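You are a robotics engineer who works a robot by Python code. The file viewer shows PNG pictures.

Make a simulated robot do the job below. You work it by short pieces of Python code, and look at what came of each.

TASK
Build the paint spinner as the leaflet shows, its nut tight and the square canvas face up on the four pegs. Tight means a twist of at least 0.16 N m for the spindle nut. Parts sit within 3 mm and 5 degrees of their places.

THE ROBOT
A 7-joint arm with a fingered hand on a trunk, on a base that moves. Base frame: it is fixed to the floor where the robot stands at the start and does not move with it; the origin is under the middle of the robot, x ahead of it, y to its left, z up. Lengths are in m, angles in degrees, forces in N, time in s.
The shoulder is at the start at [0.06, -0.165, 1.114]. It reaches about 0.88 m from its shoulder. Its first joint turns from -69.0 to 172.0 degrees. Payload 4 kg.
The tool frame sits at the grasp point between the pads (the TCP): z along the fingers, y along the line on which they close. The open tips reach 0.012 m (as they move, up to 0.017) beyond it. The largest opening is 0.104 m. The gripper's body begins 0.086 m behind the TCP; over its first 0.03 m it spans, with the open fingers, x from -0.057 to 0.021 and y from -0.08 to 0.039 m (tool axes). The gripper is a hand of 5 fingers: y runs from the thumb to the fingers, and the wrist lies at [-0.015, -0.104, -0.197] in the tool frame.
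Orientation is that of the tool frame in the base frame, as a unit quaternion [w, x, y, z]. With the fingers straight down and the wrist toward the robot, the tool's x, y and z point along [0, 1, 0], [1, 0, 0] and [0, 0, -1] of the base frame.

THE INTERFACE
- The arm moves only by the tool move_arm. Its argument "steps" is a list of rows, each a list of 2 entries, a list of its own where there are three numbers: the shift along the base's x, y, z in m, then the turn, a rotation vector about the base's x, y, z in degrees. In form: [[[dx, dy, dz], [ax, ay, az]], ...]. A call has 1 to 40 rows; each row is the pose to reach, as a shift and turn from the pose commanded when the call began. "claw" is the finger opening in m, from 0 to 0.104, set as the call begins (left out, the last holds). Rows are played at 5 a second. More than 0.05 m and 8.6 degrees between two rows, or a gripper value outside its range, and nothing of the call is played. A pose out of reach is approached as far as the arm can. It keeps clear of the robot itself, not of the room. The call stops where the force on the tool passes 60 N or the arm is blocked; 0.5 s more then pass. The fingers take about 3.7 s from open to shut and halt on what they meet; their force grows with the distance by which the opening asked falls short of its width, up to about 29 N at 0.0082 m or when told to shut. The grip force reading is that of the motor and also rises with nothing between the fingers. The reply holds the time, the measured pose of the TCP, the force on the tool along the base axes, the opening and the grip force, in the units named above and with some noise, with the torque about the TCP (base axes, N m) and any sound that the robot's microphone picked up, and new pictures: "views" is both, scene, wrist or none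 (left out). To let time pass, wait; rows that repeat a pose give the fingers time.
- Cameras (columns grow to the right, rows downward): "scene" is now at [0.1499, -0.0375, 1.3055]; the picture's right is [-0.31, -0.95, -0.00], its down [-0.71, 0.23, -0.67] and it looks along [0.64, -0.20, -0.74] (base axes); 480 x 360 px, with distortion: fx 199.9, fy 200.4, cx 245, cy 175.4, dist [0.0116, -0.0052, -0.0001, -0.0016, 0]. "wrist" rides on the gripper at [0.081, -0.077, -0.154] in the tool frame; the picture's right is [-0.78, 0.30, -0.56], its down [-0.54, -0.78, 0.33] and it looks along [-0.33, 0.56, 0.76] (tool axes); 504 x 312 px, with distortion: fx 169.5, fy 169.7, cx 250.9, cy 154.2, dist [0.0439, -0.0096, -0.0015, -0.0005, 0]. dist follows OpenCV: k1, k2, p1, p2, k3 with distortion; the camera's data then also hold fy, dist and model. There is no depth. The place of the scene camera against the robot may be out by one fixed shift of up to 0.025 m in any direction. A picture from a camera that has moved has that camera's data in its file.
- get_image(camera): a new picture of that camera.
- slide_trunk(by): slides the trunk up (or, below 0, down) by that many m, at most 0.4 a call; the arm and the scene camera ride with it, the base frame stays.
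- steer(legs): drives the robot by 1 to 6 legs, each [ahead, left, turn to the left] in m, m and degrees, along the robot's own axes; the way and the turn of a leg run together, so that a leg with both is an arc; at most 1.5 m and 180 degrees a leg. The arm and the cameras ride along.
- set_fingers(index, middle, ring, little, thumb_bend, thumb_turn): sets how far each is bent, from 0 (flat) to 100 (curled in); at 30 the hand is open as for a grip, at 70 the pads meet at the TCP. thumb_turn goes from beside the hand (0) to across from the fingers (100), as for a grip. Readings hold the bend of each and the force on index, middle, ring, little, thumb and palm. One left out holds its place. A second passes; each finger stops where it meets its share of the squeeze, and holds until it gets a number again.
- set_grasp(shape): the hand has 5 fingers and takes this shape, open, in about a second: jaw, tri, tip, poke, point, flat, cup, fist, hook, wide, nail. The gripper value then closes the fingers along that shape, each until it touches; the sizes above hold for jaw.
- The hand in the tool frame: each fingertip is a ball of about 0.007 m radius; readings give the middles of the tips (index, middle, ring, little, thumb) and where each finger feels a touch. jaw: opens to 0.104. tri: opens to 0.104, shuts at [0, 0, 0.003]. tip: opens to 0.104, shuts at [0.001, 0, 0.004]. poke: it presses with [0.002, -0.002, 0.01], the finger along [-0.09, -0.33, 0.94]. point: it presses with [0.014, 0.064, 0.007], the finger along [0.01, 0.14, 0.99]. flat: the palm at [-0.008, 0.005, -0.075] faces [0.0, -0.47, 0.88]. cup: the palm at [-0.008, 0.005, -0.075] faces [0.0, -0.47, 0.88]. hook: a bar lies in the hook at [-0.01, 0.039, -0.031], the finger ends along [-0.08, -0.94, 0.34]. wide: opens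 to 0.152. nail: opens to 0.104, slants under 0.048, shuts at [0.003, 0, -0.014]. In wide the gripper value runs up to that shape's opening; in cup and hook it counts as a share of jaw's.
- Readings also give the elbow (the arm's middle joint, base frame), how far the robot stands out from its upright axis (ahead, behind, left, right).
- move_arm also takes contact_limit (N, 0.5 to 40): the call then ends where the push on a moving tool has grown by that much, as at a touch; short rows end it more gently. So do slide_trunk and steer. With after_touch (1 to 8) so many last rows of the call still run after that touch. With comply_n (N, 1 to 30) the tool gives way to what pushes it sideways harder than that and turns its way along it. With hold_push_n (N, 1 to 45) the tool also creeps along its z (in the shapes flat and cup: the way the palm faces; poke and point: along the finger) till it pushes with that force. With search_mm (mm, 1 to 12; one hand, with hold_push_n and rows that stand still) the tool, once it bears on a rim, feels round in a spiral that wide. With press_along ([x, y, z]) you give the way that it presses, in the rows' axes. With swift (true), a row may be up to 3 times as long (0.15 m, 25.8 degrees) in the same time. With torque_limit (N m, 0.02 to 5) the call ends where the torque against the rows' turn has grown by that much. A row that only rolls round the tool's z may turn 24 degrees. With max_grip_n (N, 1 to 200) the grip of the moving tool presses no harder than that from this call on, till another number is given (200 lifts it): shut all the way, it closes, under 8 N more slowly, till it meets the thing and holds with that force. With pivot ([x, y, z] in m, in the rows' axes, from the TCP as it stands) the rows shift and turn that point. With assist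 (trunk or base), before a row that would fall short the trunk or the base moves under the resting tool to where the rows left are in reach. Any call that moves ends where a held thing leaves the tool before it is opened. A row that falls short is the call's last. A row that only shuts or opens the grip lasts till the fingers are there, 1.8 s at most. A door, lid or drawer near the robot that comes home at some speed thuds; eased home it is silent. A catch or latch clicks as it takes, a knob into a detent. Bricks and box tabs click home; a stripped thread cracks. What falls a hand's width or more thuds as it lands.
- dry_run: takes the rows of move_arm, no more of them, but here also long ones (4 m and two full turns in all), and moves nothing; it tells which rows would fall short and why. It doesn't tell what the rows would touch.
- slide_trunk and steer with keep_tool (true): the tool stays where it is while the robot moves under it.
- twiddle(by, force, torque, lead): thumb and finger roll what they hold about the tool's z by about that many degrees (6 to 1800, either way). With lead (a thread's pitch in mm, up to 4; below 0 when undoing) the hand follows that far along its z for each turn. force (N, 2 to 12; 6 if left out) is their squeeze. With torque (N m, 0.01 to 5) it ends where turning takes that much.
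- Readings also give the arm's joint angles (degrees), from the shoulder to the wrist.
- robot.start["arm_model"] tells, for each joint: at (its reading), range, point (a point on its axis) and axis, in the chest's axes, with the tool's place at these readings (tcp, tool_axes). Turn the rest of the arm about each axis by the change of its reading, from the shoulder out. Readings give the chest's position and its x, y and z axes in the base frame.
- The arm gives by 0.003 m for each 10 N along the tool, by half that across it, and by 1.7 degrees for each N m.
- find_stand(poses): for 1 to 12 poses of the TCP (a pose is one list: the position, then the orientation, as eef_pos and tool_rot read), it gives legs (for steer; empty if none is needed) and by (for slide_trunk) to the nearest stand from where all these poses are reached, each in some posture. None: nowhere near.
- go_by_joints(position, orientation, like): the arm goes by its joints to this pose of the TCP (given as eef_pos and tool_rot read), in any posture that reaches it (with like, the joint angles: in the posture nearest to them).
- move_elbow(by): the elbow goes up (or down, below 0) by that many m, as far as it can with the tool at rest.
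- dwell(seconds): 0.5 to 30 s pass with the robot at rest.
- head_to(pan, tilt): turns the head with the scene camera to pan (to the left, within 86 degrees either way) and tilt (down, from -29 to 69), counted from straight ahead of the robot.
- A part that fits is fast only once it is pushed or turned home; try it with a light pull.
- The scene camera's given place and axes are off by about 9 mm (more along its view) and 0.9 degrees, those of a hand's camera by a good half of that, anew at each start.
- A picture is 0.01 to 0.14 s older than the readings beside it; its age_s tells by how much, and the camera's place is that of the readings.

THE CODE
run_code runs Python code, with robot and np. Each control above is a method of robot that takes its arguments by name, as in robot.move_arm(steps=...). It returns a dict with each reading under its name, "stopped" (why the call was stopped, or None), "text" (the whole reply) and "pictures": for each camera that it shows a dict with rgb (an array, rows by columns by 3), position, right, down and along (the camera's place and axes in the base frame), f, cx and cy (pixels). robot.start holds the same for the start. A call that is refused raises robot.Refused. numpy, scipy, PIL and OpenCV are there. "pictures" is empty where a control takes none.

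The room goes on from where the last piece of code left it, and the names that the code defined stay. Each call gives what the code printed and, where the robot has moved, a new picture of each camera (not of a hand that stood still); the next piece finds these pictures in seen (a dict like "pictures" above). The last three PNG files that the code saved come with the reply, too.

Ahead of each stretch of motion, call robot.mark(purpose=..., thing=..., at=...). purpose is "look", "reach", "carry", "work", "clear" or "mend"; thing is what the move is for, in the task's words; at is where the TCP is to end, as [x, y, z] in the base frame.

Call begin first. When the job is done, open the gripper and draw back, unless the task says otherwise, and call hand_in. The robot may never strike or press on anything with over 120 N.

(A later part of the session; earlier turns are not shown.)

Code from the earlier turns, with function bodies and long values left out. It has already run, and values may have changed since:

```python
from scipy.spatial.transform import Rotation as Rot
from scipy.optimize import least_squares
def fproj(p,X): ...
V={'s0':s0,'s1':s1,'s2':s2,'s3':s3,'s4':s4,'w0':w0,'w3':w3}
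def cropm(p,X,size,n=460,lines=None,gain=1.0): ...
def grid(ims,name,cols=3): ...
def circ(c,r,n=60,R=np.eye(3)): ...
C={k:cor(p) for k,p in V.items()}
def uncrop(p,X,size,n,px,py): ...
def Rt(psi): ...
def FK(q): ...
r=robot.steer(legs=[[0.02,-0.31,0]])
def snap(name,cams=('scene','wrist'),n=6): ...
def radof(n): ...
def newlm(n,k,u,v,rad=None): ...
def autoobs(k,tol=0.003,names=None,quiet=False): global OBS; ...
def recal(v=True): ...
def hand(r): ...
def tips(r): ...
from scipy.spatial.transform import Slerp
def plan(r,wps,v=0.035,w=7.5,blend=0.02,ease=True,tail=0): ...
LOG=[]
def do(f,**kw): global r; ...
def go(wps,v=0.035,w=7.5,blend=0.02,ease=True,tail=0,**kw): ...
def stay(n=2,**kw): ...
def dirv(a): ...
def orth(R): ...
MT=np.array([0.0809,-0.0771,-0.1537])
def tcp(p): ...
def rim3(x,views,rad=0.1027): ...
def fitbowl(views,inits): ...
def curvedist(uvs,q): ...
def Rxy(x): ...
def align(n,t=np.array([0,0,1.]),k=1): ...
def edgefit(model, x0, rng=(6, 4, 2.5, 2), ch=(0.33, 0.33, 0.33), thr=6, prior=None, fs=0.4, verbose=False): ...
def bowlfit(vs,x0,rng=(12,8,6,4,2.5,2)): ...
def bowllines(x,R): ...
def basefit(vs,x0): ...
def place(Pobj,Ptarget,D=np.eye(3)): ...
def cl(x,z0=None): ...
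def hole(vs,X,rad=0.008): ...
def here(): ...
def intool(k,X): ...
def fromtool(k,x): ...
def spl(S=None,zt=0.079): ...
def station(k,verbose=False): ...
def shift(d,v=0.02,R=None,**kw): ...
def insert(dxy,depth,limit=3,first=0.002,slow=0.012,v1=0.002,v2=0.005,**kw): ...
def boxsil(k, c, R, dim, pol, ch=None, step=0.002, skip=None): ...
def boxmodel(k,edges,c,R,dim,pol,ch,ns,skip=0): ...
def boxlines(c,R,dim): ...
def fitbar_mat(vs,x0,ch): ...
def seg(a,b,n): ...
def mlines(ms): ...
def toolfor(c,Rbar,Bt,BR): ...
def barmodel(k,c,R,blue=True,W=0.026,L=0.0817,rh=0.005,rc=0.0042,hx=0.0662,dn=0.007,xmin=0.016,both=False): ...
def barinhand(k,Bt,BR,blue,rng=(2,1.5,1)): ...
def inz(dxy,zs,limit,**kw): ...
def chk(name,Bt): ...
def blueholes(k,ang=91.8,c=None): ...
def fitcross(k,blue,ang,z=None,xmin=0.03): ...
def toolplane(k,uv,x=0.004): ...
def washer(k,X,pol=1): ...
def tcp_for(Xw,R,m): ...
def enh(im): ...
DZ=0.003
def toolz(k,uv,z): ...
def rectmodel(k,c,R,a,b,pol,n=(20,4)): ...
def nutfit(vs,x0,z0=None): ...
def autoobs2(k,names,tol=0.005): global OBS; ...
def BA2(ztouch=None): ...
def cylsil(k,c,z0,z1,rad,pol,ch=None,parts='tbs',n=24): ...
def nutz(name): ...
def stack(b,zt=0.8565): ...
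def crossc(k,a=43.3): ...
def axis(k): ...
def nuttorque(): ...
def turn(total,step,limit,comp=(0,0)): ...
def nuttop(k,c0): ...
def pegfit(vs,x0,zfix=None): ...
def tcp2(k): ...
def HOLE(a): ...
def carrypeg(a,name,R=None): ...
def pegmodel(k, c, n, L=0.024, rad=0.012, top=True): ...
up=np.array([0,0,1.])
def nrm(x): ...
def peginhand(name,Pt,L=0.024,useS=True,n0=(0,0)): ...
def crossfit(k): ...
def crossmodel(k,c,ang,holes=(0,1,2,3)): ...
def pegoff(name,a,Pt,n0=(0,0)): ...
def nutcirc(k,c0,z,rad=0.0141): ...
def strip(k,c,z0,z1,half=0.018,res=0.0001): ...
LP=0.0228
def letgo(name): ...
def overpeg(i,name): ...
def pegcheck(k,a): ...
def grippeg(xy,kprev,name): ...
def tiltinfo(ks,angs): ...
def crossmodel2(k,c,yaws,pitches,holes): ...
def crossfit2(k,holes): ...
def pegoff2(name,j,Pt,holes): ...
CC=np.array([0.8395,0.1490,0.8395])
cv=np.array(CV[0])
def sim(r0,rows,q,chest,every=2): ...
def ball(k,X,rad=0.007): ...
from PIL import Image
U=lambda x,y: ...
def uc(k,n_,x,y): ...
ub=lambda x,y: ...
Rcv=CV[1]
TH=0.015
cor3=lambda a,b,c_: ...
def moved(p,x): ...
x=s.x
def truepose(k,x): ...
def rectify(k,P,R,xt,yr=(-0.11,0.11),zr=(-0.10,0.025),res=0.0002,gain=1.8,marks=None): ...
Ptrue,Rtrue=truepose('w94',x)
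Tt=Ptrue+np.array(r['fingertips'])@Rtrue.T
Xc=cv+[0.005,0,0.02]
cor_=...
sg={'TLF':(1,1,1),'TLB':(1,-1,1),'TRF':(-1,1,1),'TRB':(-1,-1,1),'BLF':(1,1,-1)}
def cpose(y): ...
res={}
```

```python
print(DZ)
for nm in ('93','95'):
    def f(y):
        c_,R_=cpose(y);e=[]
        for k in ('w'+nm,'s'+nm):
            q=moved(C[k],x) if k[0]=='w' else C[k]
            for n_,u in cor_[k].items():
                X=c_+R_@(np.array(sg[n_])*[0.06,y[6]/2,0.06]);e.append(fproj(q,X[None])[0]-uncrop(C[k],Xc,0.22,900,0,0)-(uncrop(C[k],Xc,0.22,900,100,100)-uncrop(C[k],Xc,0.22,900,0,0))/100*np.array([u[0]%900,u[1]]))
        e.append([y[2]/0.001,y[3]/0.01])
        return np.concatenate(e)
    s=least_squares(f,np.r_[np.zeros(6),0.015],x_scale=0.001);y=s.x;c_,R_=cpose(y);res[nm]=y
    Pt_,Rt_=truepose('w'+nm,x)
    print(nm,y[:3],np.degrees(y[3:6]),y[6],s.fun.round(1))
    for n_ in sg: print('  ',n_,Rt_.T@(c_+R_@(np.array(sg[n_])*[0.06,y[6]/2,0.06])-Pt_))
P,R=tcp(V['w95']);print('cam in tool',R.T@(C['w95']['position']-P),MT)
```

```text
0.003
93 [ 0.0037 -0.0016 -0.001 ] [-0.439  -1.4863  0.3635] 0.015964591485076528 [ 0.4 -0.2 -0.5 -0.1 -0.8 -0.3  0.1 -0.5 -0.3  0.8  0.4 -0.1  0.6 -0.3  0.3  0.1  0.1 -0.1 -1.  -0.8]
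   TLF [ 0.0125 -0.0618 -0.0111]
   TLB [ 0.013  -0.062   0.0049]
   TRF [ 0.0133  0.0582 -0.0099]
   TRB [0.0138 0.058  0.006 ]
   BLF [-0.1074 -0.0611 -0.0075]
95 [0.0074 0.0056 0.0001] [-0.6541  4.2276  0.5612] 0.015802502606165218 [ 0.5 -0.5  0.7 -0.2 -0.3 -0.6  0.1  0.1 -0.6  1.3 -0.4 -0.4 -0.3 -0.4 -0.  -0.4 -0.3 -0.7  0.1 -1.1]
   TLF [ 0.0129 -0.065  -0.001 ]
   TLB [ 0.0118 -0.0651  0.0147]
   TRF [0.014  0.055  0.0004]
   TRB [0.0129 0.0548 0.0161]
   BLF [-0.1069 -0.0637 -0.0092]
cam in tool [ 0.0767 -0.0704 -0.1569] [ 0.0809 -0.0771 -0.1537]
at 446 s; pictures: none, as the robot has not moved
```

```python
P,R=hand(r)
robot.mark(purpose="mend",thing="canvas",at=(P+[0.009,0.0045,0]).tolist())
do(robot.move_arm,steps=[[[0,0.002,0],[0,0,0]],[[0,0.004,0],[0,0,0]],[[0.001,0.0045,0],[0,0,0]],[[0.004,0.0045,0],[0,0,0]],[[0.008,0.0045,0],[0,0,0]],[[0.009,0.0045,0],[0,0,0]]],claw=0.138)
print(r['fingertips'],r['bend'])
snap('96',n=12)
def canvmodel(k,c_,R_,th=0.016,left=(0.75,0.97),right=(0.1,0.9),low=True):
    T=lambda a,b,c3: c_+R_@(np.array([a,b,c3])*[0.06,th/2,0.06])
    S=lambda A,B,n: seg(T(*A),T(*B),n)
    BC=(-1.,0,1.)
    out=[(k,S((-.9,1,1),(.9,1,1),25),S((-.9,0,1),(.9,0,1),25),1),(k,S((-.9,-1,1),(.9,-1,1),25),S((-.9,0,1),(.9,0,1),25),1)]
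    for a in(1,-1): out.append((k,S((a,-.5,1),(a,.5,1),6),T(0,0,1)[None],1))
    if k[0]=='w':
        out.append((k,S((-1,1,right[0]),(-1,1,right[1]),15),T(0,1,0)[None],1,BC))
        out.append((k,S((1,1,left[0]),(1,1,left[1]),8),T(0,1,0)[None],1,BC))
        if low: out.append((k,S((1,1,-0.25),(1,1,0.0),10),T(0,1,0)[None],1,BC))
    return out
C['wfix']=moved(C['w96'],x)
y=edgefit(lambda y:canvmodel('wfix',*cpose(y))+canvmodel('s96',*cpose(y)),[0.003,0.005,0,0,0,0.008],(6,4,2.5,2),thr=1.5,verbose=True,prior=lambda y:np.tile([y[2]/0.001,y[3]/0.01,y[4]/0.02],3))
c_,R_=cpose(y);Pt_,Rt_=truepose('w96',x);print(y[:3],np.degrees(y[3:6]))
for n_ in sg: print('  ',n_,Rt_.T@(c_+R_@(np.array(sg[n_])*[0.06,0.008,0.06])-Pt_)+[0,0,0.006])
Tt=Pt_+(np.array(r['fingertips'])-[0,0,0.006])@Rt_.T
grid([cropm(C[k],cv+[0,0,0.04],0.22,760,boxlines(c_,R_,[0.12,0.016,0.12])+[ball(k,X) for X in Tt],1.3) for k in ('s96','wfix')],'a.png',2)
```

```text
stopped None; eef_pos [0.9345, -0.2811, 0.8742]; wrist_force [0.6, 0.7, 0.3]; torque [0.0, 0.01, 0.0]; width 0.1377; grip_force 0.0; finger forces [0.0, 0.0, 0.0, 0.1, 0.0, 0.1]; joint angles [23.3, 1.4, 13.1, 55.9, 61.9, 26.3, 26.1]; 
  >> joints allow a turn about the tool's z of [10.0, -50.0]
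   psi -89.1 z [ 0.9999  0.0156 -0.0001] elbow [0.4287, -0.1151, 0.9369]
[[0.0066, 0.0748, -0.0081], [-0.011, 0.0767, -0.0075], [-0.0268, 0.0762, -0.011], [-0.0437, 0.0707, -0.0302], [0.0004, -0.0762, -0.0081]] [20.0, 20.0, 18.0, 10.0, 0.0, 100.0]
n 157 inl 141 med 0.12
[ 0.0043  0.0066 -0.0005] [ 0.097  -3.2529  0.0116]
   TLF [ 0.0127 -0.0609 -0.0178]
   TLB [ 0.0137 -0.0609 -0.0019]
   TRF [ 0.0127  0.0591 -0.0175]
   TRB [ 0.0137  0.0591 -0.0016]
   BLF [-0.107  -0.0609 -0.0104]
at 448 s; pictures: scene, wrist, a.png
```

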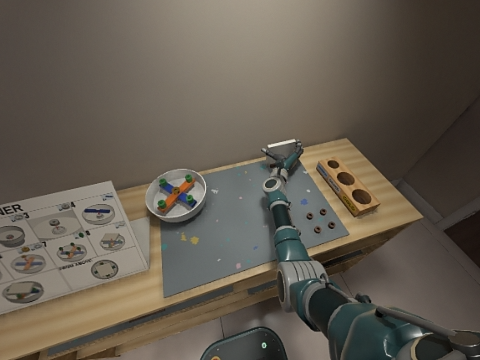

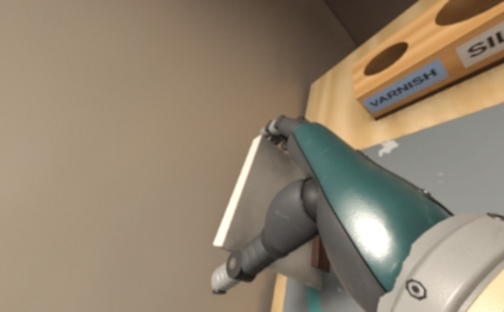

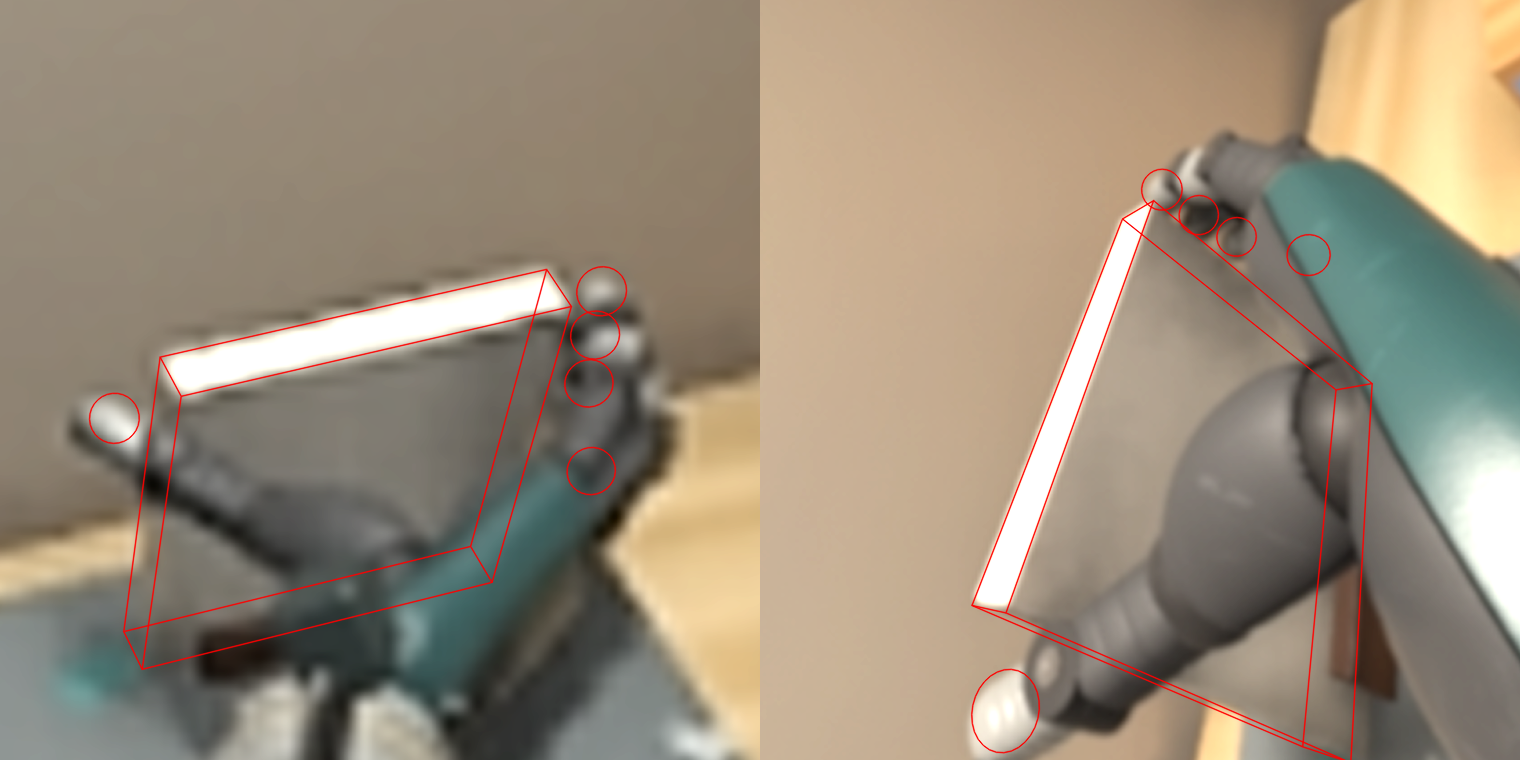

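```python
def canvfit(nm,y0,show=True,prior=True):
    C['wfix']=moved(C['w'+nm],x)
    y=edgefit(lambda y:canvmodel('wfix',*cpose(y))+canvmodel('s'+nm,*cpose(y)),y0,(6,4,2.5,2),thr=1.5,verbose=True,prior=(lambda y:np.tile([y[2]/0.001,y[3]/0.01,y[4]/0.02],3)) if prior else None)
    c_,R_=cpose(y);Pt_,Rt_=truepose('w'+nm,x);print(y[:3],np.degrees(y[3:6]))
    for n_ in ('TLF','TRF','BLF'): print('  ',n_,Rt_.T@(c_+R_@(np.array(sg[n_])*[0.06,0.008,0.06])-Pt_)+[0,0,0.006])
    Tt=Pt_+(np.array(r['fingertips'])-[0,0,0.006])@Rt_.T
    if show: grid([cropm(C[k],c_+[0,0,0.03],0.22,760,boxlines(c_,R_,[0.12,0.016,0.12])+[ball(k,X) for X in Tt],1.3) for k in ('s'+nm,'wfix')],'a.png',2)
    return y
snap('96',n=8);y=canvfit('96',y,False)
robot.mark(purpose="reach",thing="canvas",at=hand(r)[0].tolist())
do(robot.move_arm,steps=[[[-0.001,0,0],[0,0,0]]]*3,claw=0.107,max_grip_n=14)
print(r['fingertips'],r['bend'])
snap('97',n=10);y=canvfit('97',y)
```

```text
n 158 inl 139 med 0.12
[ 0.0049  0.0067 -0.0005] [ 0.0455 -3.6456 -0.0324]
   TLF [ 0.0125 -0.061  -0.0176]
   TRF [ 0.0126  0.059  -0.0173]
   BLF [-0.1072 -0.0609 -0.0093]
stopped None; eef_pos [0.9328, -0.2813, 0.8766]; wrist_force [-0.8, -0.1, -0.1]; torque [-0.03, 0.02, 0.03]; width 0.1177; grip_force 13.8; finger forces [11.2, 3.9, 3.5, 0.1, 19.4, 0.0]; joint angles [23.0, 1.2, 13.5, 56.6, 62.1, 25.9, 25.6]; 
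  >> mean force [0.05, -0.08, 0.17]
  >> touch [[0.0072, 0.0616, -0.0093], [-0.0112, 0.0603, -0.0002], [-0.0283, 0.0603, -0.0069], None, [0.0012, -0.0587, -0.0116]]
  >> joints allow a turn about the tool's z of [10.0, -50.0]
   psi -89.1 z [ 0.9999  0.0156 -0.    ] elbow [0.4273, -0.1144, 0.9407]
[[0.0064, 0.0652, -0.0027], [-0.0113, 0.065, -0.0004], [-0.0278, 0.0656, -0.002], [-0.0436, 0.0574, -0.0193], [0.0005, -0.0647, -0.0019]] [26.0, 27.0, 26.0, 31.0, 14.0, 97.0]
n 152 inl 138 med 0.11
[0.0044 0.0089 0.0038] [ 1.4311 -0.4776  1.1559]
   TLF [ 0.0166 -0.0614 -0.0145]
   TRF [ 0.0137  0.0585 -0.0119]
   BLF [-0.1033 -0.0643 -0.0131]
at 449 s; pictures: scene, wrist, a.png
```

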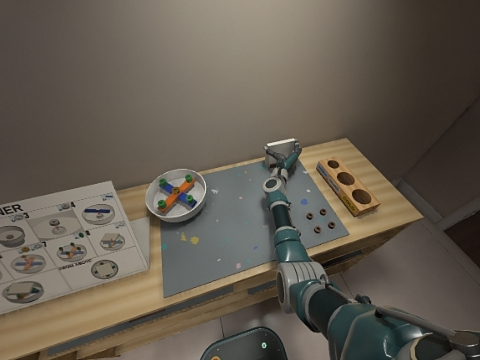

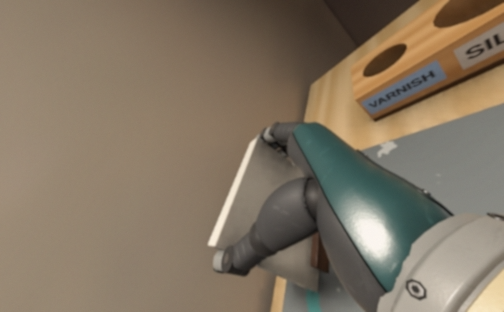

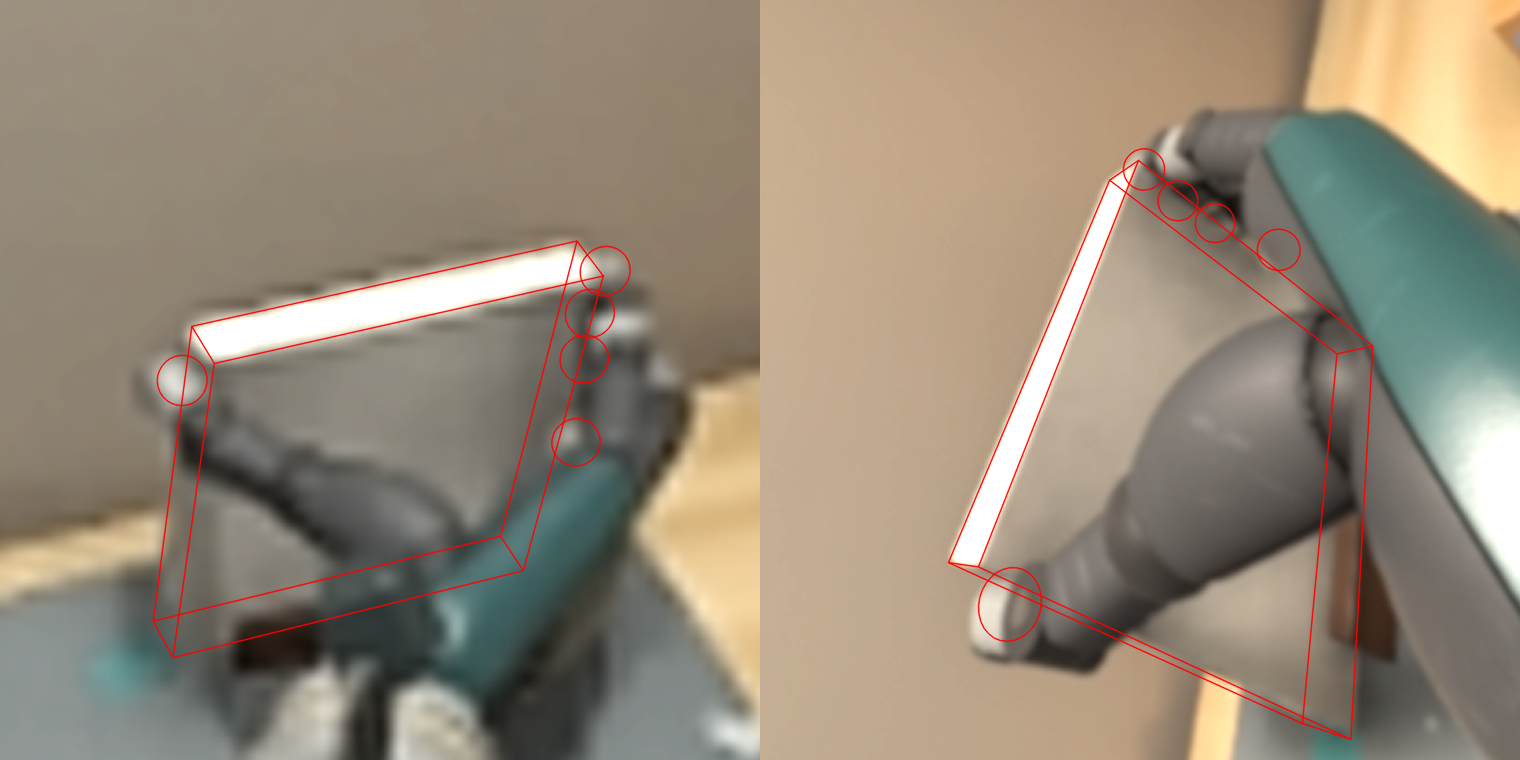

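```python
RF=Rt(40);TF=np.r_[CC[:2],0.862]-RF@np.array([-0.045,0,0])
robot.mark(purpose="carry",thing="canvas",at=TF.tolist())
do(robot.move_arm,steps=[[[0,0,z],[0,0,0]] for z in (0.003,0.009,0.018,0.028,0.035,0.037)])
print(r['fingertips'],r['bend'])
snap('98',n=10);y=canvfit('98',y+[0,0,0.037,0,0,0],prior=False)
cc,aa=crossfit('s98')
```

```text
stopped None; eef_pos [0.9337, -0.2815, 0.9108]; wrist_force [0.2, -0.5, -0.6]; torque [0.02, 0.01, 0.01]; width 0.1161; grip_force 13.7; finger forces [9.7, 3.9, 5.1, 0.1, 19.4, 0.0]; joint angles [22.5, -1.8, 17.8, 65.1, 70.8, 20.8, 11.3]; 
  >> touch [[0.0055, 0.0603, -0.0087], [-0.0116, 0.0604, 0.0004], [-0.028, 0.0605, -0.0053], None, [-0.0004, -0.0594, -0.0113]]
  >> joints allow a turn about the tool's z of [10.0, -80.0]
   psi -89.1 z [ 0.9999  0.0156 -0.0029] elbow [0.427, -0.0965, 0.9404]
[[0.0062, 0.0682, -0.0011], [-0.0113, 0.065, -0.0004], [-0.0278, 0.0656, -0.002], [-0.0436, 0.0574, -0.0193], [0.0001, -0.0663, -0.002]] [26.0, 27.0, 26.0, 31.0, 14.0, 97.0]
n 146 inl 127 med 0.12
[0.0046 0.0072 0.0387] [ 0.8247 -0.3664  1.4935]
   TLF [ 0.0154 -0.0616 -0.0144]
   TRF [ 0.0135  0.0583 -0.0111]
   BLF [-0.1046 -0.0635 -0.013 ]
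n 169 inl 95 med 0.53
cross [0.8401 0.1461] 41.15240126327037 vs bowl [ 0.0015 -0.0029] z 0.8407970093185455
at 451 s; pictures: scene, wrist, a.png
```

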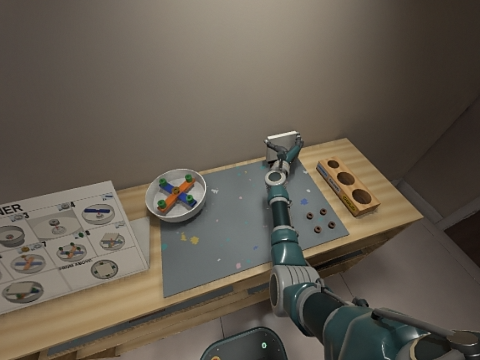

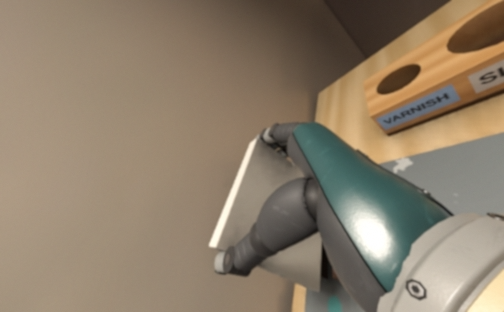

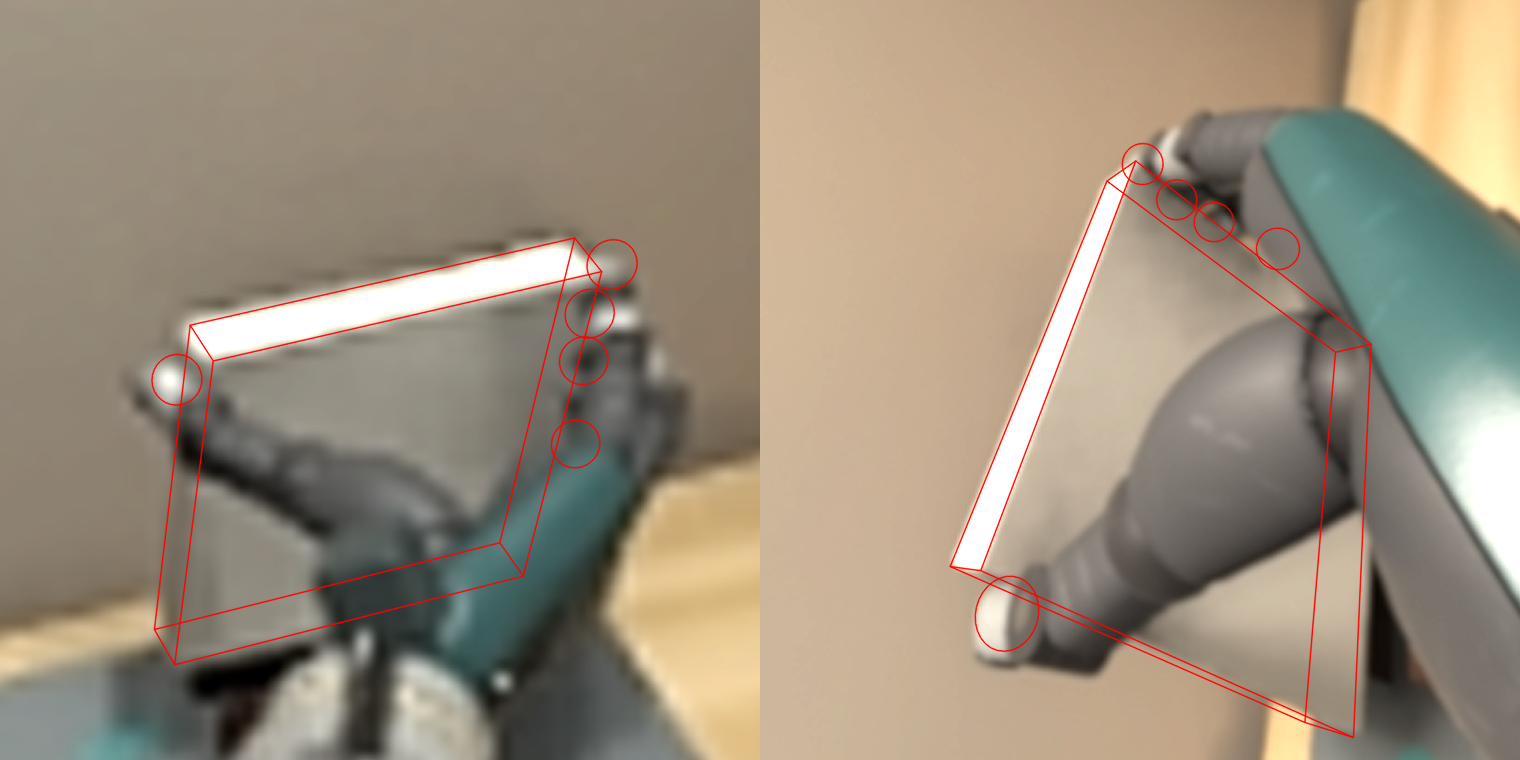

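```python
c_,R_=cpose(y);Pt_,Rt_=truepose('w98',x)
ct=Rt_.T@(c_-Pt_);Rct=Rt_.T@R_;print(ct,Rct)
# canvas axes: a=left(-tool y), b=front normal(-tool z), c=top(+tool x)
YAW=40.0
Rcan=np.stack([-dirv(YAW),[0,0,1.],dirv(YAW+90)],1);print(np.linalg.det(Rcan))
RF=Rcan@Rct.T;cF=np.r_[CC[:2],0.862+0.008];TF=cF-RF@ct;print(TF,RF)
P,R=hand(r);Rb=Slerp([0,1],Rot.from_matrix([R,RF]))
rows=plan(r,[(P+[-0.03,0.03,0.035],Rb(0.05).as_matrix()),(TF+[0.0,-0.05,0.085],Rb(0.93).as_matrix()),(TF+[0,0,0.055],RF)],v=0.03,w=7)
rows+=[[(np.array(rows[-1][0])-[0,0,z]).tolist(),rows[-1][1]] for z in (0.006,0.011,0.014,0.015)]
cn=np.array([[a,b,c3] for a in(-1,1) for b in(-1,1) for c3 in(-1,1)])*[0.06,0.008,0.06]@Rct.T+ct
for i,(s_,t_) in enumerate(rows):
    X=P+np.array(s_)+cn@(Rot.from_rotvec(np.radians(t_)).as_matrix()@R).T
    if i%2==0: print(i,X.min(0).round(3),X.max(0).round(3))
sim(r,rows,np.array(r['joint angles']),np.array(r['chest position']),4)
print(len(rows),robot.dry_run(steps=rows)['text'])
```

```text
[-0.0454 -0.0028 -0.01  ] [[ 0.0153 -0.0116  0.9998]
 [-0.9995  0.0273  0.0156]
 [-0.0275 -0.9996 -0.0112]]
1.0
[0.8122 0.1853 0.8595] [[-0.6544  0.7556  0.0282]
 [ 0.7561  0.6544  0.0091]
 [-0.0116  0.0273 -0.9996]]
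0 [ 0.905 -0.334  0.812] [ 0.928 -0.213  0.933]
2 [ 0.871 -0.315  0.835] [ 0.909 -0.182  0.966]
4 [ 0.847 -0.29   0.83 ] [ 0.909 -0.142  0.976]
6 [ 0.828 -0.261  0.83 ] [ 0.909 -0.105  0.984]
8 [ 0.813 -0.228  0.835] [ 0.907 -0.071  0.989]
10 [ 0.803 -0.19   0.844] [ 0.904 -0.039  0.993]
12 [ 0.79  -0.147  0.857] [ 0.906 -0.009  0.993]
14 [ 0.777 -0.099  0.873] [0.911 0.021 0.991]
16 [ 0.766 -0.065  0.891] [0.915 0.069 0.987]
18 [ 0.758 -0.032  0.911] [0.917 0.122 0.98 ]
20 [0.752 0.007 0.93 ] [0.918 0.173 0.971]
22 [0.754 0.054 0.92 ] [0.923 0.223 0.941]
24 [0.755 0.064 0.911] [0.924 0.234 0.927]
26 [0.755 0.064 0.903] [0.924 0.234 0.919]
0 [ 0.927 -0.275  0.918] q [21. -4. 20. 69. 72. 18.  7.] e 0.000 elb [ 0.421 -0.086  0.936] wr [ 0.727 -0.178  0.903] cam [ 0.772 -0.201  0.999]
4 [ 0.892 -0.203  0.946] q [ 17. -19.  34.  88.  60. -11. -11.] e 0.000 elb [ 0.394 -0.003  0.94 ] wr [ 0.672 -0.162  0.936] cam [ 0.73  -0.148  1.028]
8 [ 0.872 -0.12   0.945] q [ 13. -19.  28.  97.  45. -30. -13.] e 0.000 elb [0.37  0.002 0.934] wr [ 0.652 -0.148  0.966] cam [ 0.709 -0.089  1.037]
12 [ 0.853 -0.036  0.945] q [ 12. -18.  19. 103.  30. -48. -15.] e 0.000 elb [ 0.368 -0.003  0.932] wr [ 0.656 -0.117  1.014] cam [ 0.696 -0.024  1.053]
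16 [0.833 0.047 0.945] q [ 16. -16.   7. 104.  17. -66. -18.] e 0.000 elb [ 0.393 -0.007  0.938] wr [ 0.681 -0.058  1.07 ] cam [0.691 0.05  1.072]
20 [0.814 0.131 0.944] q [ 26. -17.  -7.  96.   8. -82. -21.] e 0.000 elb [0.439 0.001 0.962] wr [0.716 0.036 1.121] cam [0.69  0.136 1.088]
24 [0.812 0.185 0.909] q [ 30. -19. -13.  83.   4. -81. -22.] e 0.000 elb [0.456 0.016 0.978] wr [0.737 0.104 1.103] cam [0.697 0.195 1.059]
27 [0.812 0.185 0.9  ] q [ 29. -19. -13.  83.   4. -79. -22.] e 0.000 elb [0.453 0.015 0.975] wr [0.737 0.104 1.094] cam [0.697 0.195 1.05 ]
28 would fall short: row 18, 19, 20, 21, 22, 23, 24, 25, 26, 27, 28 (row 18: joint 3, 5 at its end (1 is at the shoulder); short by 0.012 m and 4.0 degrees; another posture of the arm reaches the last pose; with assist the robot looks for a place from which the rows are in reach)
fingertips at the last pose, as now bent (base frame): [[0.857, 0.233, 0.903], [0.867, 0.218, 0.902], [0.878, 0.205, 0.904], [0.881, 0.189, 0.921], [0.761, 0.141, 0.901]]
at 451 s; pictures: scene, wrist
```

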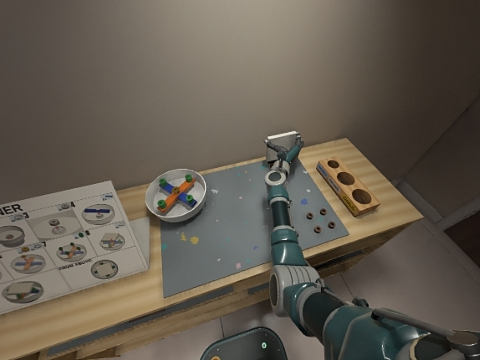

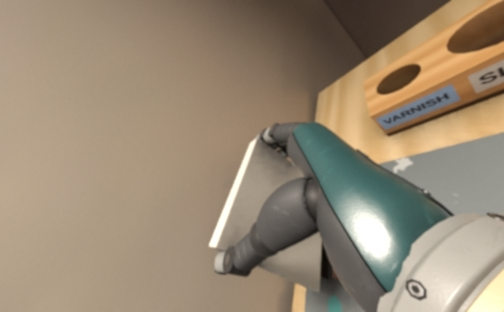

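```python
def mk(wps):
    rows=plan(r,wps+[(TF+[0,0,0.055],RF)],v=0.03,w=7)
    return rows+[[(np.array(rows[-1][0])-[0,0,z]).tolist(),rows[-1][1]] for z in (0.006,0.011,0.014,0.015)]
M=lambda t:Rb(t).as_matrix()
cands={
'a':[([0.88,-0.27,0.935],M(0.12)),(TF+[0,-0.07,0.085],M(0.93))],
'b':[([0.90,-0.26,0.94],M(0.25)),(TF+[0,-0.07,0.085],M(0.95))],
'c':[([0.88,-0.22,0.94],M(0.35)),(TF+[0,-0.10,0.085],M(0.95))],
'd':[(TF+[0,-0.07,0.085],M(0.95))],
'e':[(TF+[0,-0.14,0.085],M(0.95)),(TF+[0,-0.03,0.075],M(1))],
'f':[([0.86,-0.27,0.93],M(0.2)),(TF+[0,-0.09,0.085],M(0.95))],
}
for n_,w_ in cands.items():
    rows=mk(w_);t=robot.dry_run(steps=rows)['text'];print(n_,len(rows),t.split('\n')[0][:200])
    if t.startswith('every'): sim(r,rows,np.array(r['joint angles']),np.array(r['chest position']),5)
```

```text
a 28 every row is in reach
0 [ 0.925 -0.28   0.915] q [20. -2. 19. 68. 72. 17.  8.] e 0.000 elb [ 0.418 -0.094  0.934] wr [ 0.723 -0.185  0.899] cam [ 0.769 -0.207  0.996]
5 [ 0.87  -0.211  0.936] q [ 11. -10.  28.  92.  55. -17.  -4.] e 0.000 elb [ 0.362 -0.053  0.919] wr [ 0.646 -0.202  0.938] cam [ 0.705 -0.167  1.022]
10 [ 0.85  -0.099  0.939] q [  8.  -7.  18. 102.  39. -39.  -7.] e 0.000 elb [ 0.349 -0.064  0.914] wr [ 0.643 -0.166  0.991] cam [ 0.69  -0.082  1.041]
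15 [0.83  0.013 0.942] q [ 15.  -5.   2. 105.  25. -62.  -9.] e 0.000 elb [ 0.386 -0.075  0.923] wr [ 0.674 -0.092  1.063] cam [0.687 0.016 1.067]
20 [0.812 0.127 0.939] q [ 28.  -7. -16.  95.  15. -82. -13.] e 0.000 elb [ 0.458 -0.053  0.959] wr [0.721 0.034 1.122] cam [0.691 0.133 1.086]
25 [0.812 0.185 0.904] q [ 32. -11. -22.  83.  12. -79. -14.] e 0.000 elb [ 0.472 -0.026  0.974] wr [0.737 0.104 1.098] cam [0.697 0.195 1.054]
27 [0.812 0.185 0.9  ] q [ 31. -11. -22.  83.  12. -78. -14.] e 0.000 elb [ 0.471 -0.026  0.973] wr [0.737 0.104 1.094] cam [0.697 0.195 1.05 ]
b 28 every row is in reach
0 [ 0.931 -0.28   0.913] q [21. -1. 18. 67. 71. 18. 10.] e 0.000 elb [ 0.423 -0.099  0.936] wr [ 0.729 -0.185  0.898] cam [ 0.775 -0.207  0.994]
5 [ 0.9   -0.257  0.939] q [ 15.   1.  25.  83.  59. -15.  -1.] e 0.000 elb [ 0.386 -0.115  0.923] wr [ 0.677 -0.25   0.941] cam [ 0.736 -0.214  1.025]
10 [ 0.87  -0.132  0.942] q [ 11.   3.  15.  97.  43. -37.  -2.] e 0.000 elb [ 0.364 -0.122  0.917] wr [ 0.665 -0.202  0.996] cam [ 0.711 -0.116  1.044]
15 [ 0.84  -0.004  0.943] q [ 17.   5.  -3. 103.  29. -60.  -3.] e 0.000 elb [ 0.399 -0.128  0.928] wr [ 0.687 -0.109  1.068] cam [ 0.698 -0.001  1.07 ]
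20 [0.812 0.125 0.94 ] q [ 32.  -1. -23.  94.  21. -81.  -7.] e 0.000 elb [ 0.476 -0.089  0.967] wr [0.725 0.036 1.126] cam [0.693 0.132 1.088]
25 [0.812 0.185 0.904] q [ 34.  -6. -29.  83.  17. -77.  -8.] e 0.000 elb [ 0.486 -0.054  0.978] wr [0.737 0.104 1.098] cam [0.697 0.195 1.054]
27 [0.812 0.185 0.9  ] q [ 34.  -6. -29.  83.  17. -77.  -8.] e 0.000 elb [ 0.485 -0.055  0.977] wr [0.737 0.104 1.094] cam [0.697 0.195 1.05 ]
c 29 every row is in reach
0 [ 0.931 -0.278  0.912] q [21. -1. 18. 67. 71. 19. 10.] e 0.000 elb [ 0.422 -0.098  0.936] wr [ 0.729 -0.184  0.897] cam [ 0.775 -0.206  0.993]
5 [ 0.896 -0.238  0.932] q [ 13.  -1.  24.  84.  59. -13.  -2.] e 0.000 elb [ 0.378 -0.102  0.92 ] wr [ 0.672 -0.23   0.933] cam [ 0.731 -0.195  1.017]
10 [ 0.864 -0.15   0.941] q [ 10.   5.  15.  97.  46. -37.  -2.] e 0.000 elb [ 0.359 -0.138  0.917] wr [ 0.659 -0.219  0.995] cam [ 0.705 -0.134  1.044]
15 [ 0.837 -0.028  0.943] q [ 16.   9.  -2. 103.  33. -60.  -3.] e 0.000 elb [ 0.395 -0.152  0.93 ] wr [ 0.684 -0.134  1.067] cam [ 0.695 -0.025  1.069]
20 [0.812 0.095 0.941] q [ 32.   4. -22.  96.  26. -81.  -7.] e 0.000 elb [ 0.475 -0.118  0.967] wr [0.725 0.005 1.126] cam [0.692 0.102 1.089]
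25 [0.812 0.185 0.909] q [ 36.  -5. -31.  83.  19. -77.  -6.] e 0.000 elb [ 0.492 -0.063  0.981] wr [0.737 0.104 1.103] cam [0.697 0.195 1.059]
28 [0.812 0.185 0.9  ] q [ 35.  -5. -31.  83.  19. -76.  -6.] e 0.000 elb [ 0.489 -0.063  0.979] wr [0.737 0.104 1.094] cam [0.697 0.195 1.05 ]
d 28 every row is in reach
0 [ 0.931 -0.273  0.911] q [21. -2. 18. 67. 71. 19. 10.] e 0.000 elb [ 0.422 -0.097  0.936] wr [ 0.729 -0.179  0.896] cam [ 0.775 -0.201  0.992]
5 [ 0.902 -0.177  0.92 ] q [13. -8. 21. 84. 58. -9. -6.] e 0.000 elb [ 0.376 -0.063  0.921] wr [ 0.678 -0.17   0.921] cam [ 0.737 -0.134  1.005]
10 [ 0.871 -0.077  0.928] q [ 11.  -7.  15.  97.  38. -36.  -7.] e 0.000 elb [ 0.363 -0.062  0.918] wr [ 0.666 -0.147  0.983] cam [ 0.712 -0.061  1.031]
15 [0.841 0.023 0.937] q [ 16.  -4.   1. 102.  24. -61.  -9.] e 0.000 elb [ 0.397 -0.077  0.927] wr [ 0.688 -0.083  1.062] cam [0.699 0.025 1.063]
20 [0.812 0.126 0.94 ] q [ 30.  -6. -17.  94.  17. -83. -13.] e 0.000 elb [ 0.466 -0.058  0.963] wr [0.725 0.036 1.125] cam [0.693 0.132 1.088]
25 [0.812 0.185 0.904] q [ 32. -11. -23.  83.  12. -79. -13.] e 0.000 elb [ 0.473 -0.029  0.974] wr [0.737 0.104 1.098] cam [0.697 0.195 1.054]
27 [0.812 0.185 0.9  ] q [ 32. -11. -23.  83.  12. -78. -13.] e 0.000 elb [ 0.472 -0.029  0.973] wr [0.737 0.104 1.094] cam [0.697 0.195 1.05 ]
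e 31 every row is in reach
0 [ 0.931 -0.275  0.911] q [21. -2. 18. 66. 71. 19. 10.] e 0.000 elb [ 0.422 -0.097  0.936] wr [ 0.729 -0.18   0.896] cam [ 0.775 -0.202  0.992]
5 [ 0.903 -0.198  0.919] q [13. -5. 21. 83. 59. -8. -4.] e 0.000 elb [ 0.377 -0.081  0.92 ] wr [ 0.679 -0.188  0.92 ] cam [ 0.738 -0.154  1.005]
10 [ 0.873 -0.118  0.928] q [ 10.  -1.  15.  95.  43. -34.  -5.] e 0.000 elb [ 0.362 -0.1    0.916] wr [ 0.665 -0.184  0.979] cam [ 0.713 -0.1    1.03 ]
15 [ 0.843 -0.037  0.936] q [ 16.   6.   2. 102.  34. -58.  -7.] e 0.000 elb [ 0.392 -0.136  0.926] wr [ 0.685 -0.142  1.056] cam [ 0.699 -0.034  1.061]
20 [0.813 0.044 0.944] q [ 29.   7. -16.  99.  29. -82. -11.] e 0.000 elb [ 0.463 -0.138  0.961] wr [ 0.723 -0.048  1.127] cam [0.692 0.051 1.091]
25 [0.812 0.176 0.921] q [ 35.  -5. -29.  85.  19. -80.  -7.] e 0.000 elb [ 0.491 -0.061  0.981] wr [0.737 0.094 1.115] cam [0.697 0.185 1.072]
30 [0.812 0.185 0.9  ] q [ 34.  -6. -29.  83.  18. -76.  -7.] e 0.000 elb [ 0.486 -0.057  0.977] wr [0.737 0.104 1.094] cam [0.697 0.195 1.05 ]
f 29 every row is in reach
0 [ 0.927 -0.28   0.913] q [21. -2. 19. 68. 71. 18.  9.] e 0.000 elb [ 0.419 -0.097  0.935] wr [ 0.725 -0.186  0.897] cam [ 0.771 -0.208  0.994]
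5 [ 0.857 -0.248  0.931] q [  8.  -2.  26.  91.  60. -16.  -1.] e 0.000 elb [ 0.346 -0.098  0.912] wr [ 0.634 -0.239  0.932] cam [ 0.693 -0.204  1.016]
10 [ 0.842 -0.133  0.935] q [  6.   1.  16. 101.  45. -36.  -3.] e 0.000 elb [ 0.336 -0.115  0.911] wr [ 0.635 -0.201  0.988] cam [ 0.682 -0.116  1.038]
15 [ 0.827 -0.018  0.94 ] q [ 14.   5.  -0. 105.  31. -60.  -4.] e 0.000 elb [ 0.382 -0.131  0.923] wr [ 0.671 -0.123  1.062] cam [ 0.684 -0.015  1.066]
20 [0.813 0.097 0.943] q [ 31.   2. -20.  96.  24. -82.  -8.] e 0.000 elb [ 0.471 -0.105  0.964] wr [0.724 0.007 1.127] cam [0.692 0.104 1.09 ]
25 [0.812 0.185 0.909] q [ 35.  -6. -29.  83.  17. -78.  -8.] e 0.000 elb [ 0.487 -0.053  0.979] wr [0.737 0.104 1.103] cam [0.697 0.195 1.059]
28 [0.812 0.185 0.9  ] q [ 34.  -6. -29.  83.  17. -77.  -8.] e 0.000 elb [ 0.484 -0.054  0.977] wr [0.737 0.104 1.094] cam [0.697 0.195 1.05 ]
at 451 s; pictures: scene, wrist
```

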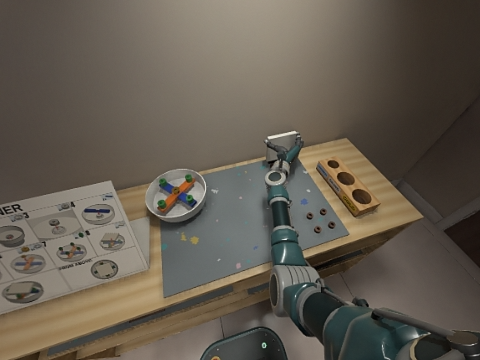

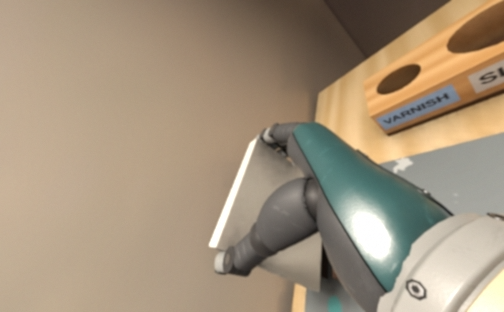

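```python
rows=mk(cands['c'])
XX=np.array([P+np.array(s_)+cn@(Rot.from_rotvec(np.radians(t_)).as_matrix()@R).T for s_,t_ in rows])
print(XX[...,2].min(),XX[...,0].max(),[round(X[:,2].min(),3) for X in XX if X[:,1].max()>0.03][:4])
assert XX[...,2].min()>0.80 and XX[...,0].max()<0.955
do(robot.move_arm,steps=rows)
print(r['fingertips'],r['bend'])
snap('99',n=12)
P,R=tcp(V['w99']);c_=P+R@ct;R_=R@Rct
pins=[circ(HOLE(YAW+90*j)+[0,0,LP],0.011) for j in range(4)]
grid([cropm(C[k],np.r_[CC[:2],0.88],0.26,800,boxlines(c_,R_,[0.12,0.016,0.12])+pins,1.2) for k in ('s99','w99')],'a.png',2)
```

```text
0.805609048709519 0.9327030208272125 [np.float64(0.909), np.float64(0.92), np.float64(0.93), np.float64(0.935)]
stopped None; eef_pos [0.8107, 0.1841, 0.8992]; wrist_force [-1.1, -0.4, -1.7]; torque [0.03, 0.03, 0.02]; width 0.1148; grip_force 14.3; finger forces [8.2, 3.9, 6.9, 0.1, 18.9, 0.1]; joint angles [44.1, 6.3, -48.6, 83.3, 30.8, -70.2, 9.2]; 
  >> touch [[0.0061, 0.0597, -0.0091], [-0.0115, 0.0592, 0.0003], [-0.0281, 0.0588, -0.0062], None, [0.0006, -0.06, -0.0108]]
  >> joints allow a turn about the tool's z of [90.0, -90.0]
   psi 40.5 z [ 0.0228  0.0159 -0.9996] elbow [0.5221, -0.1242, 1.0081]
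[[0.0056, 0.0661, -0.0009], [-0.0104, 0.0642, 0.0011], [-0.0273, 0.0638, -0.001], [-0.0438, 0.0565, -0.0207], [0.0012, -0.0664, -0.0017]] [26.0, 27.0, 27.0, 31.0, 13.0, 97.0]
at 458 s; pictures: scene, wrist, a.png
```

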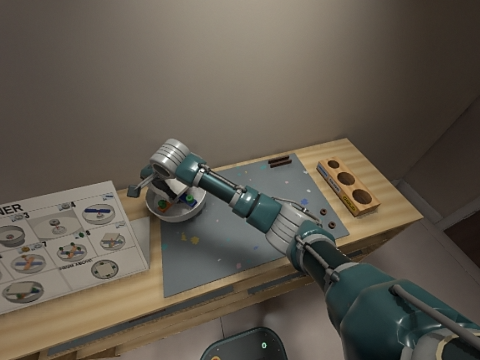

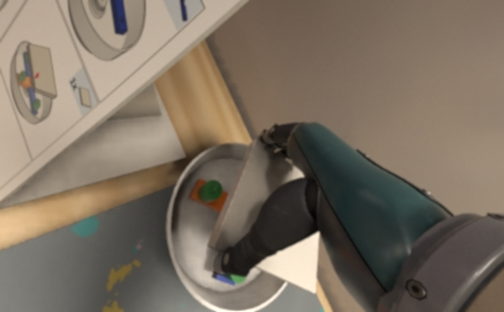

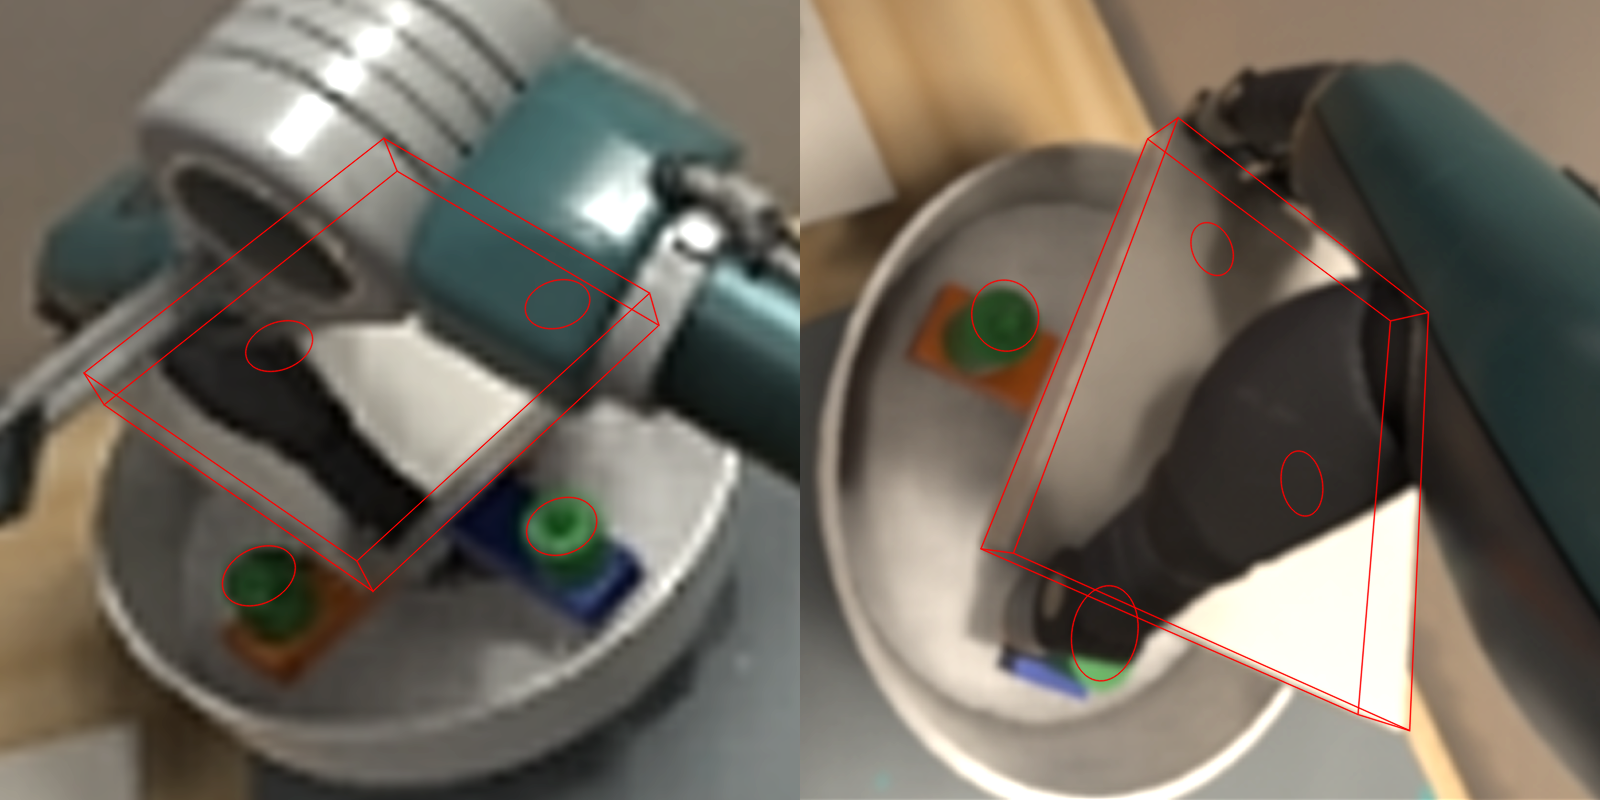

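```python
Xv=np.r_[CC[:2],0.89]
Image.fromarray(cropm(C['w99'],Xv,0.24,1300,None,1.0)).save('b.png')
def canvmodel2(k,c_,R_,th=0.016):
    T=lambda a,b,c3: c_+R_@(np.array([a,b,c3])*[0.06,th/2,0.06])
    S=lambda A,B,n: seg(T(*A),T(*B),n);O=T(0,1,0)[None]
    return [(k,S((-.85,1,1),(.85,1,1),25),O,0),(k,S((-.85,-1,1),(.85,-1,1),25),O,0),
            (k,S((1,1,-.15),(1,1,-.92),20),O,1),(k,S((.92,1,-1),(.1,1,-1),20),O,1),
            (k,S((-1,1,-.15),(-1,1,-.38),8),O,1),(k,S((-1,1,.95),(-1,1,.6),8),O,1)]
def cfit(k,prior=True):
    P,R=tcp(V[k]);po=lambda y:(P+R@(ct+y[:3]),R@Rot.from_rotvec(y[3:6]).as_matrix()@Rct)
    y=edgefit(lambda y:canvmodel2(k,*po(y),0.016+y[6]),np.zeros(7),(2.5,2,1.5),thr=1.0,verbose=True,prior=(lambda y:np.r_[y[:3]/0.003,y[3:6]/0.03,y[6]/0.002]))
    print('canvas change in tool',y[:3],np.degrees(y[3:6]),'th',0.016+y[6]);c_,R_=po(y)
    print('canvas centre',c_,'yaw',np.degrees(np.arctan2(-R_[1,0],-R_[0,0])),'normal deg',np.degrees(R_[:2,1]))
    return c_,R_,0.016+y[6]
c_,R_,th=cfit('w99')
b=station('w99',True);print('bowl',b,'scene',station('s99'))
def pegat(k,a,z):
    h=HOLE(a)
    xx=edgefit(lambda x_:pegmodel(k,np.r_[x_[:2],z],up,LP,x_[2]),np.r_[h[:2],0.0113],(4,3,2,1.5),thr=2,verbose=True);return np.r_[xx[:2],z]
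p4=pegat('w99',YAW+90,b[2]+0.0113);print('peg4',p4,np.linalg.norm((p4-b)[:2]),np.degrees(np.arctan2(*(p4-b)[1::-1]))-90)
for k in('w90','w87','w89'):
    b_=station(k);print(k,b_)
    for a in ((90,180,270) if k=='w90' else (180,270)):
        q=pegat(k,YAW+a,b_[2]+0.0113);print('   ',a,q-b_,np.linalg.norm((q-b_)[:2]),np.degrees(np.arctan2(*(q-b_)[1::-1]))%360-a)
grid([cropm(C[k],Xv,0.24,800,boxlines(c_,R_,[0.12,th,0.12])+[circ(p4,0.0113),circ(b,0.1055)],1.2) for k in ('s99','w99')],'a.png',2)
```

```text
n 108 inl 97 med 0.12
canvas change in tool [ 0.0005 -0.0006  0.0009] [-0.7198 -1.6269  0.1444] th 0.013770663490979312
canvas centre [0.8358 0.1475 0.9094] yaw 39.45021499611852 normal deg [-1.3118  0.355 ]
n 50 inl 44 med 0.11
bowl [0.8394 0.1483 0.8502] scene [0.8402 0.1501 0.849 ]
n 96 inl 82 med 0.24
peg4 [0.7957 0.1968 0.8615] 0.06522017817046319 42.051440693238675
w90 [0.8402 0.1481 0.8508]
n 99 inl 75 med 0.27
    90 [-0.0441  0.0484  0.0113] 0.06547991671517557 42.280704572018266
n 104 inl 80 med 0.27
    180 [-0.0506 -0.0433  0.0113] 0.0665539514234885 40.54050137982671
n 103 inl 75 med 0.34
    270 [ 0.0443 -0.0495  0.0113] 0.06640133339808965 41.81257199467592
w87 [0.8402 0.1493 0.8508]
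n 90 inl 76 med 0.26
    180 [-0.0508 -0.043   0.0113] 0.06650993849273912 40.24152651156501
n 104 inl 81 med 0.26
    270 [ 0.0427 -0.0509  0.0113] 0.06644114691501965 39.94249703753337
w89 [0.8397 0.1488 0.8505]
n 82 inl 70 med 0.38
    180 [-0.0506 -0.0437  0.0113] 0.06687263977093053 40.86109495638914
n 100 inl 73 med 0.3
    270 [ 0.0445 -0.0503  0.0113] 0.06716810191953426 41.51887106753793
at 458 s; pictures: b.png, a.png
```

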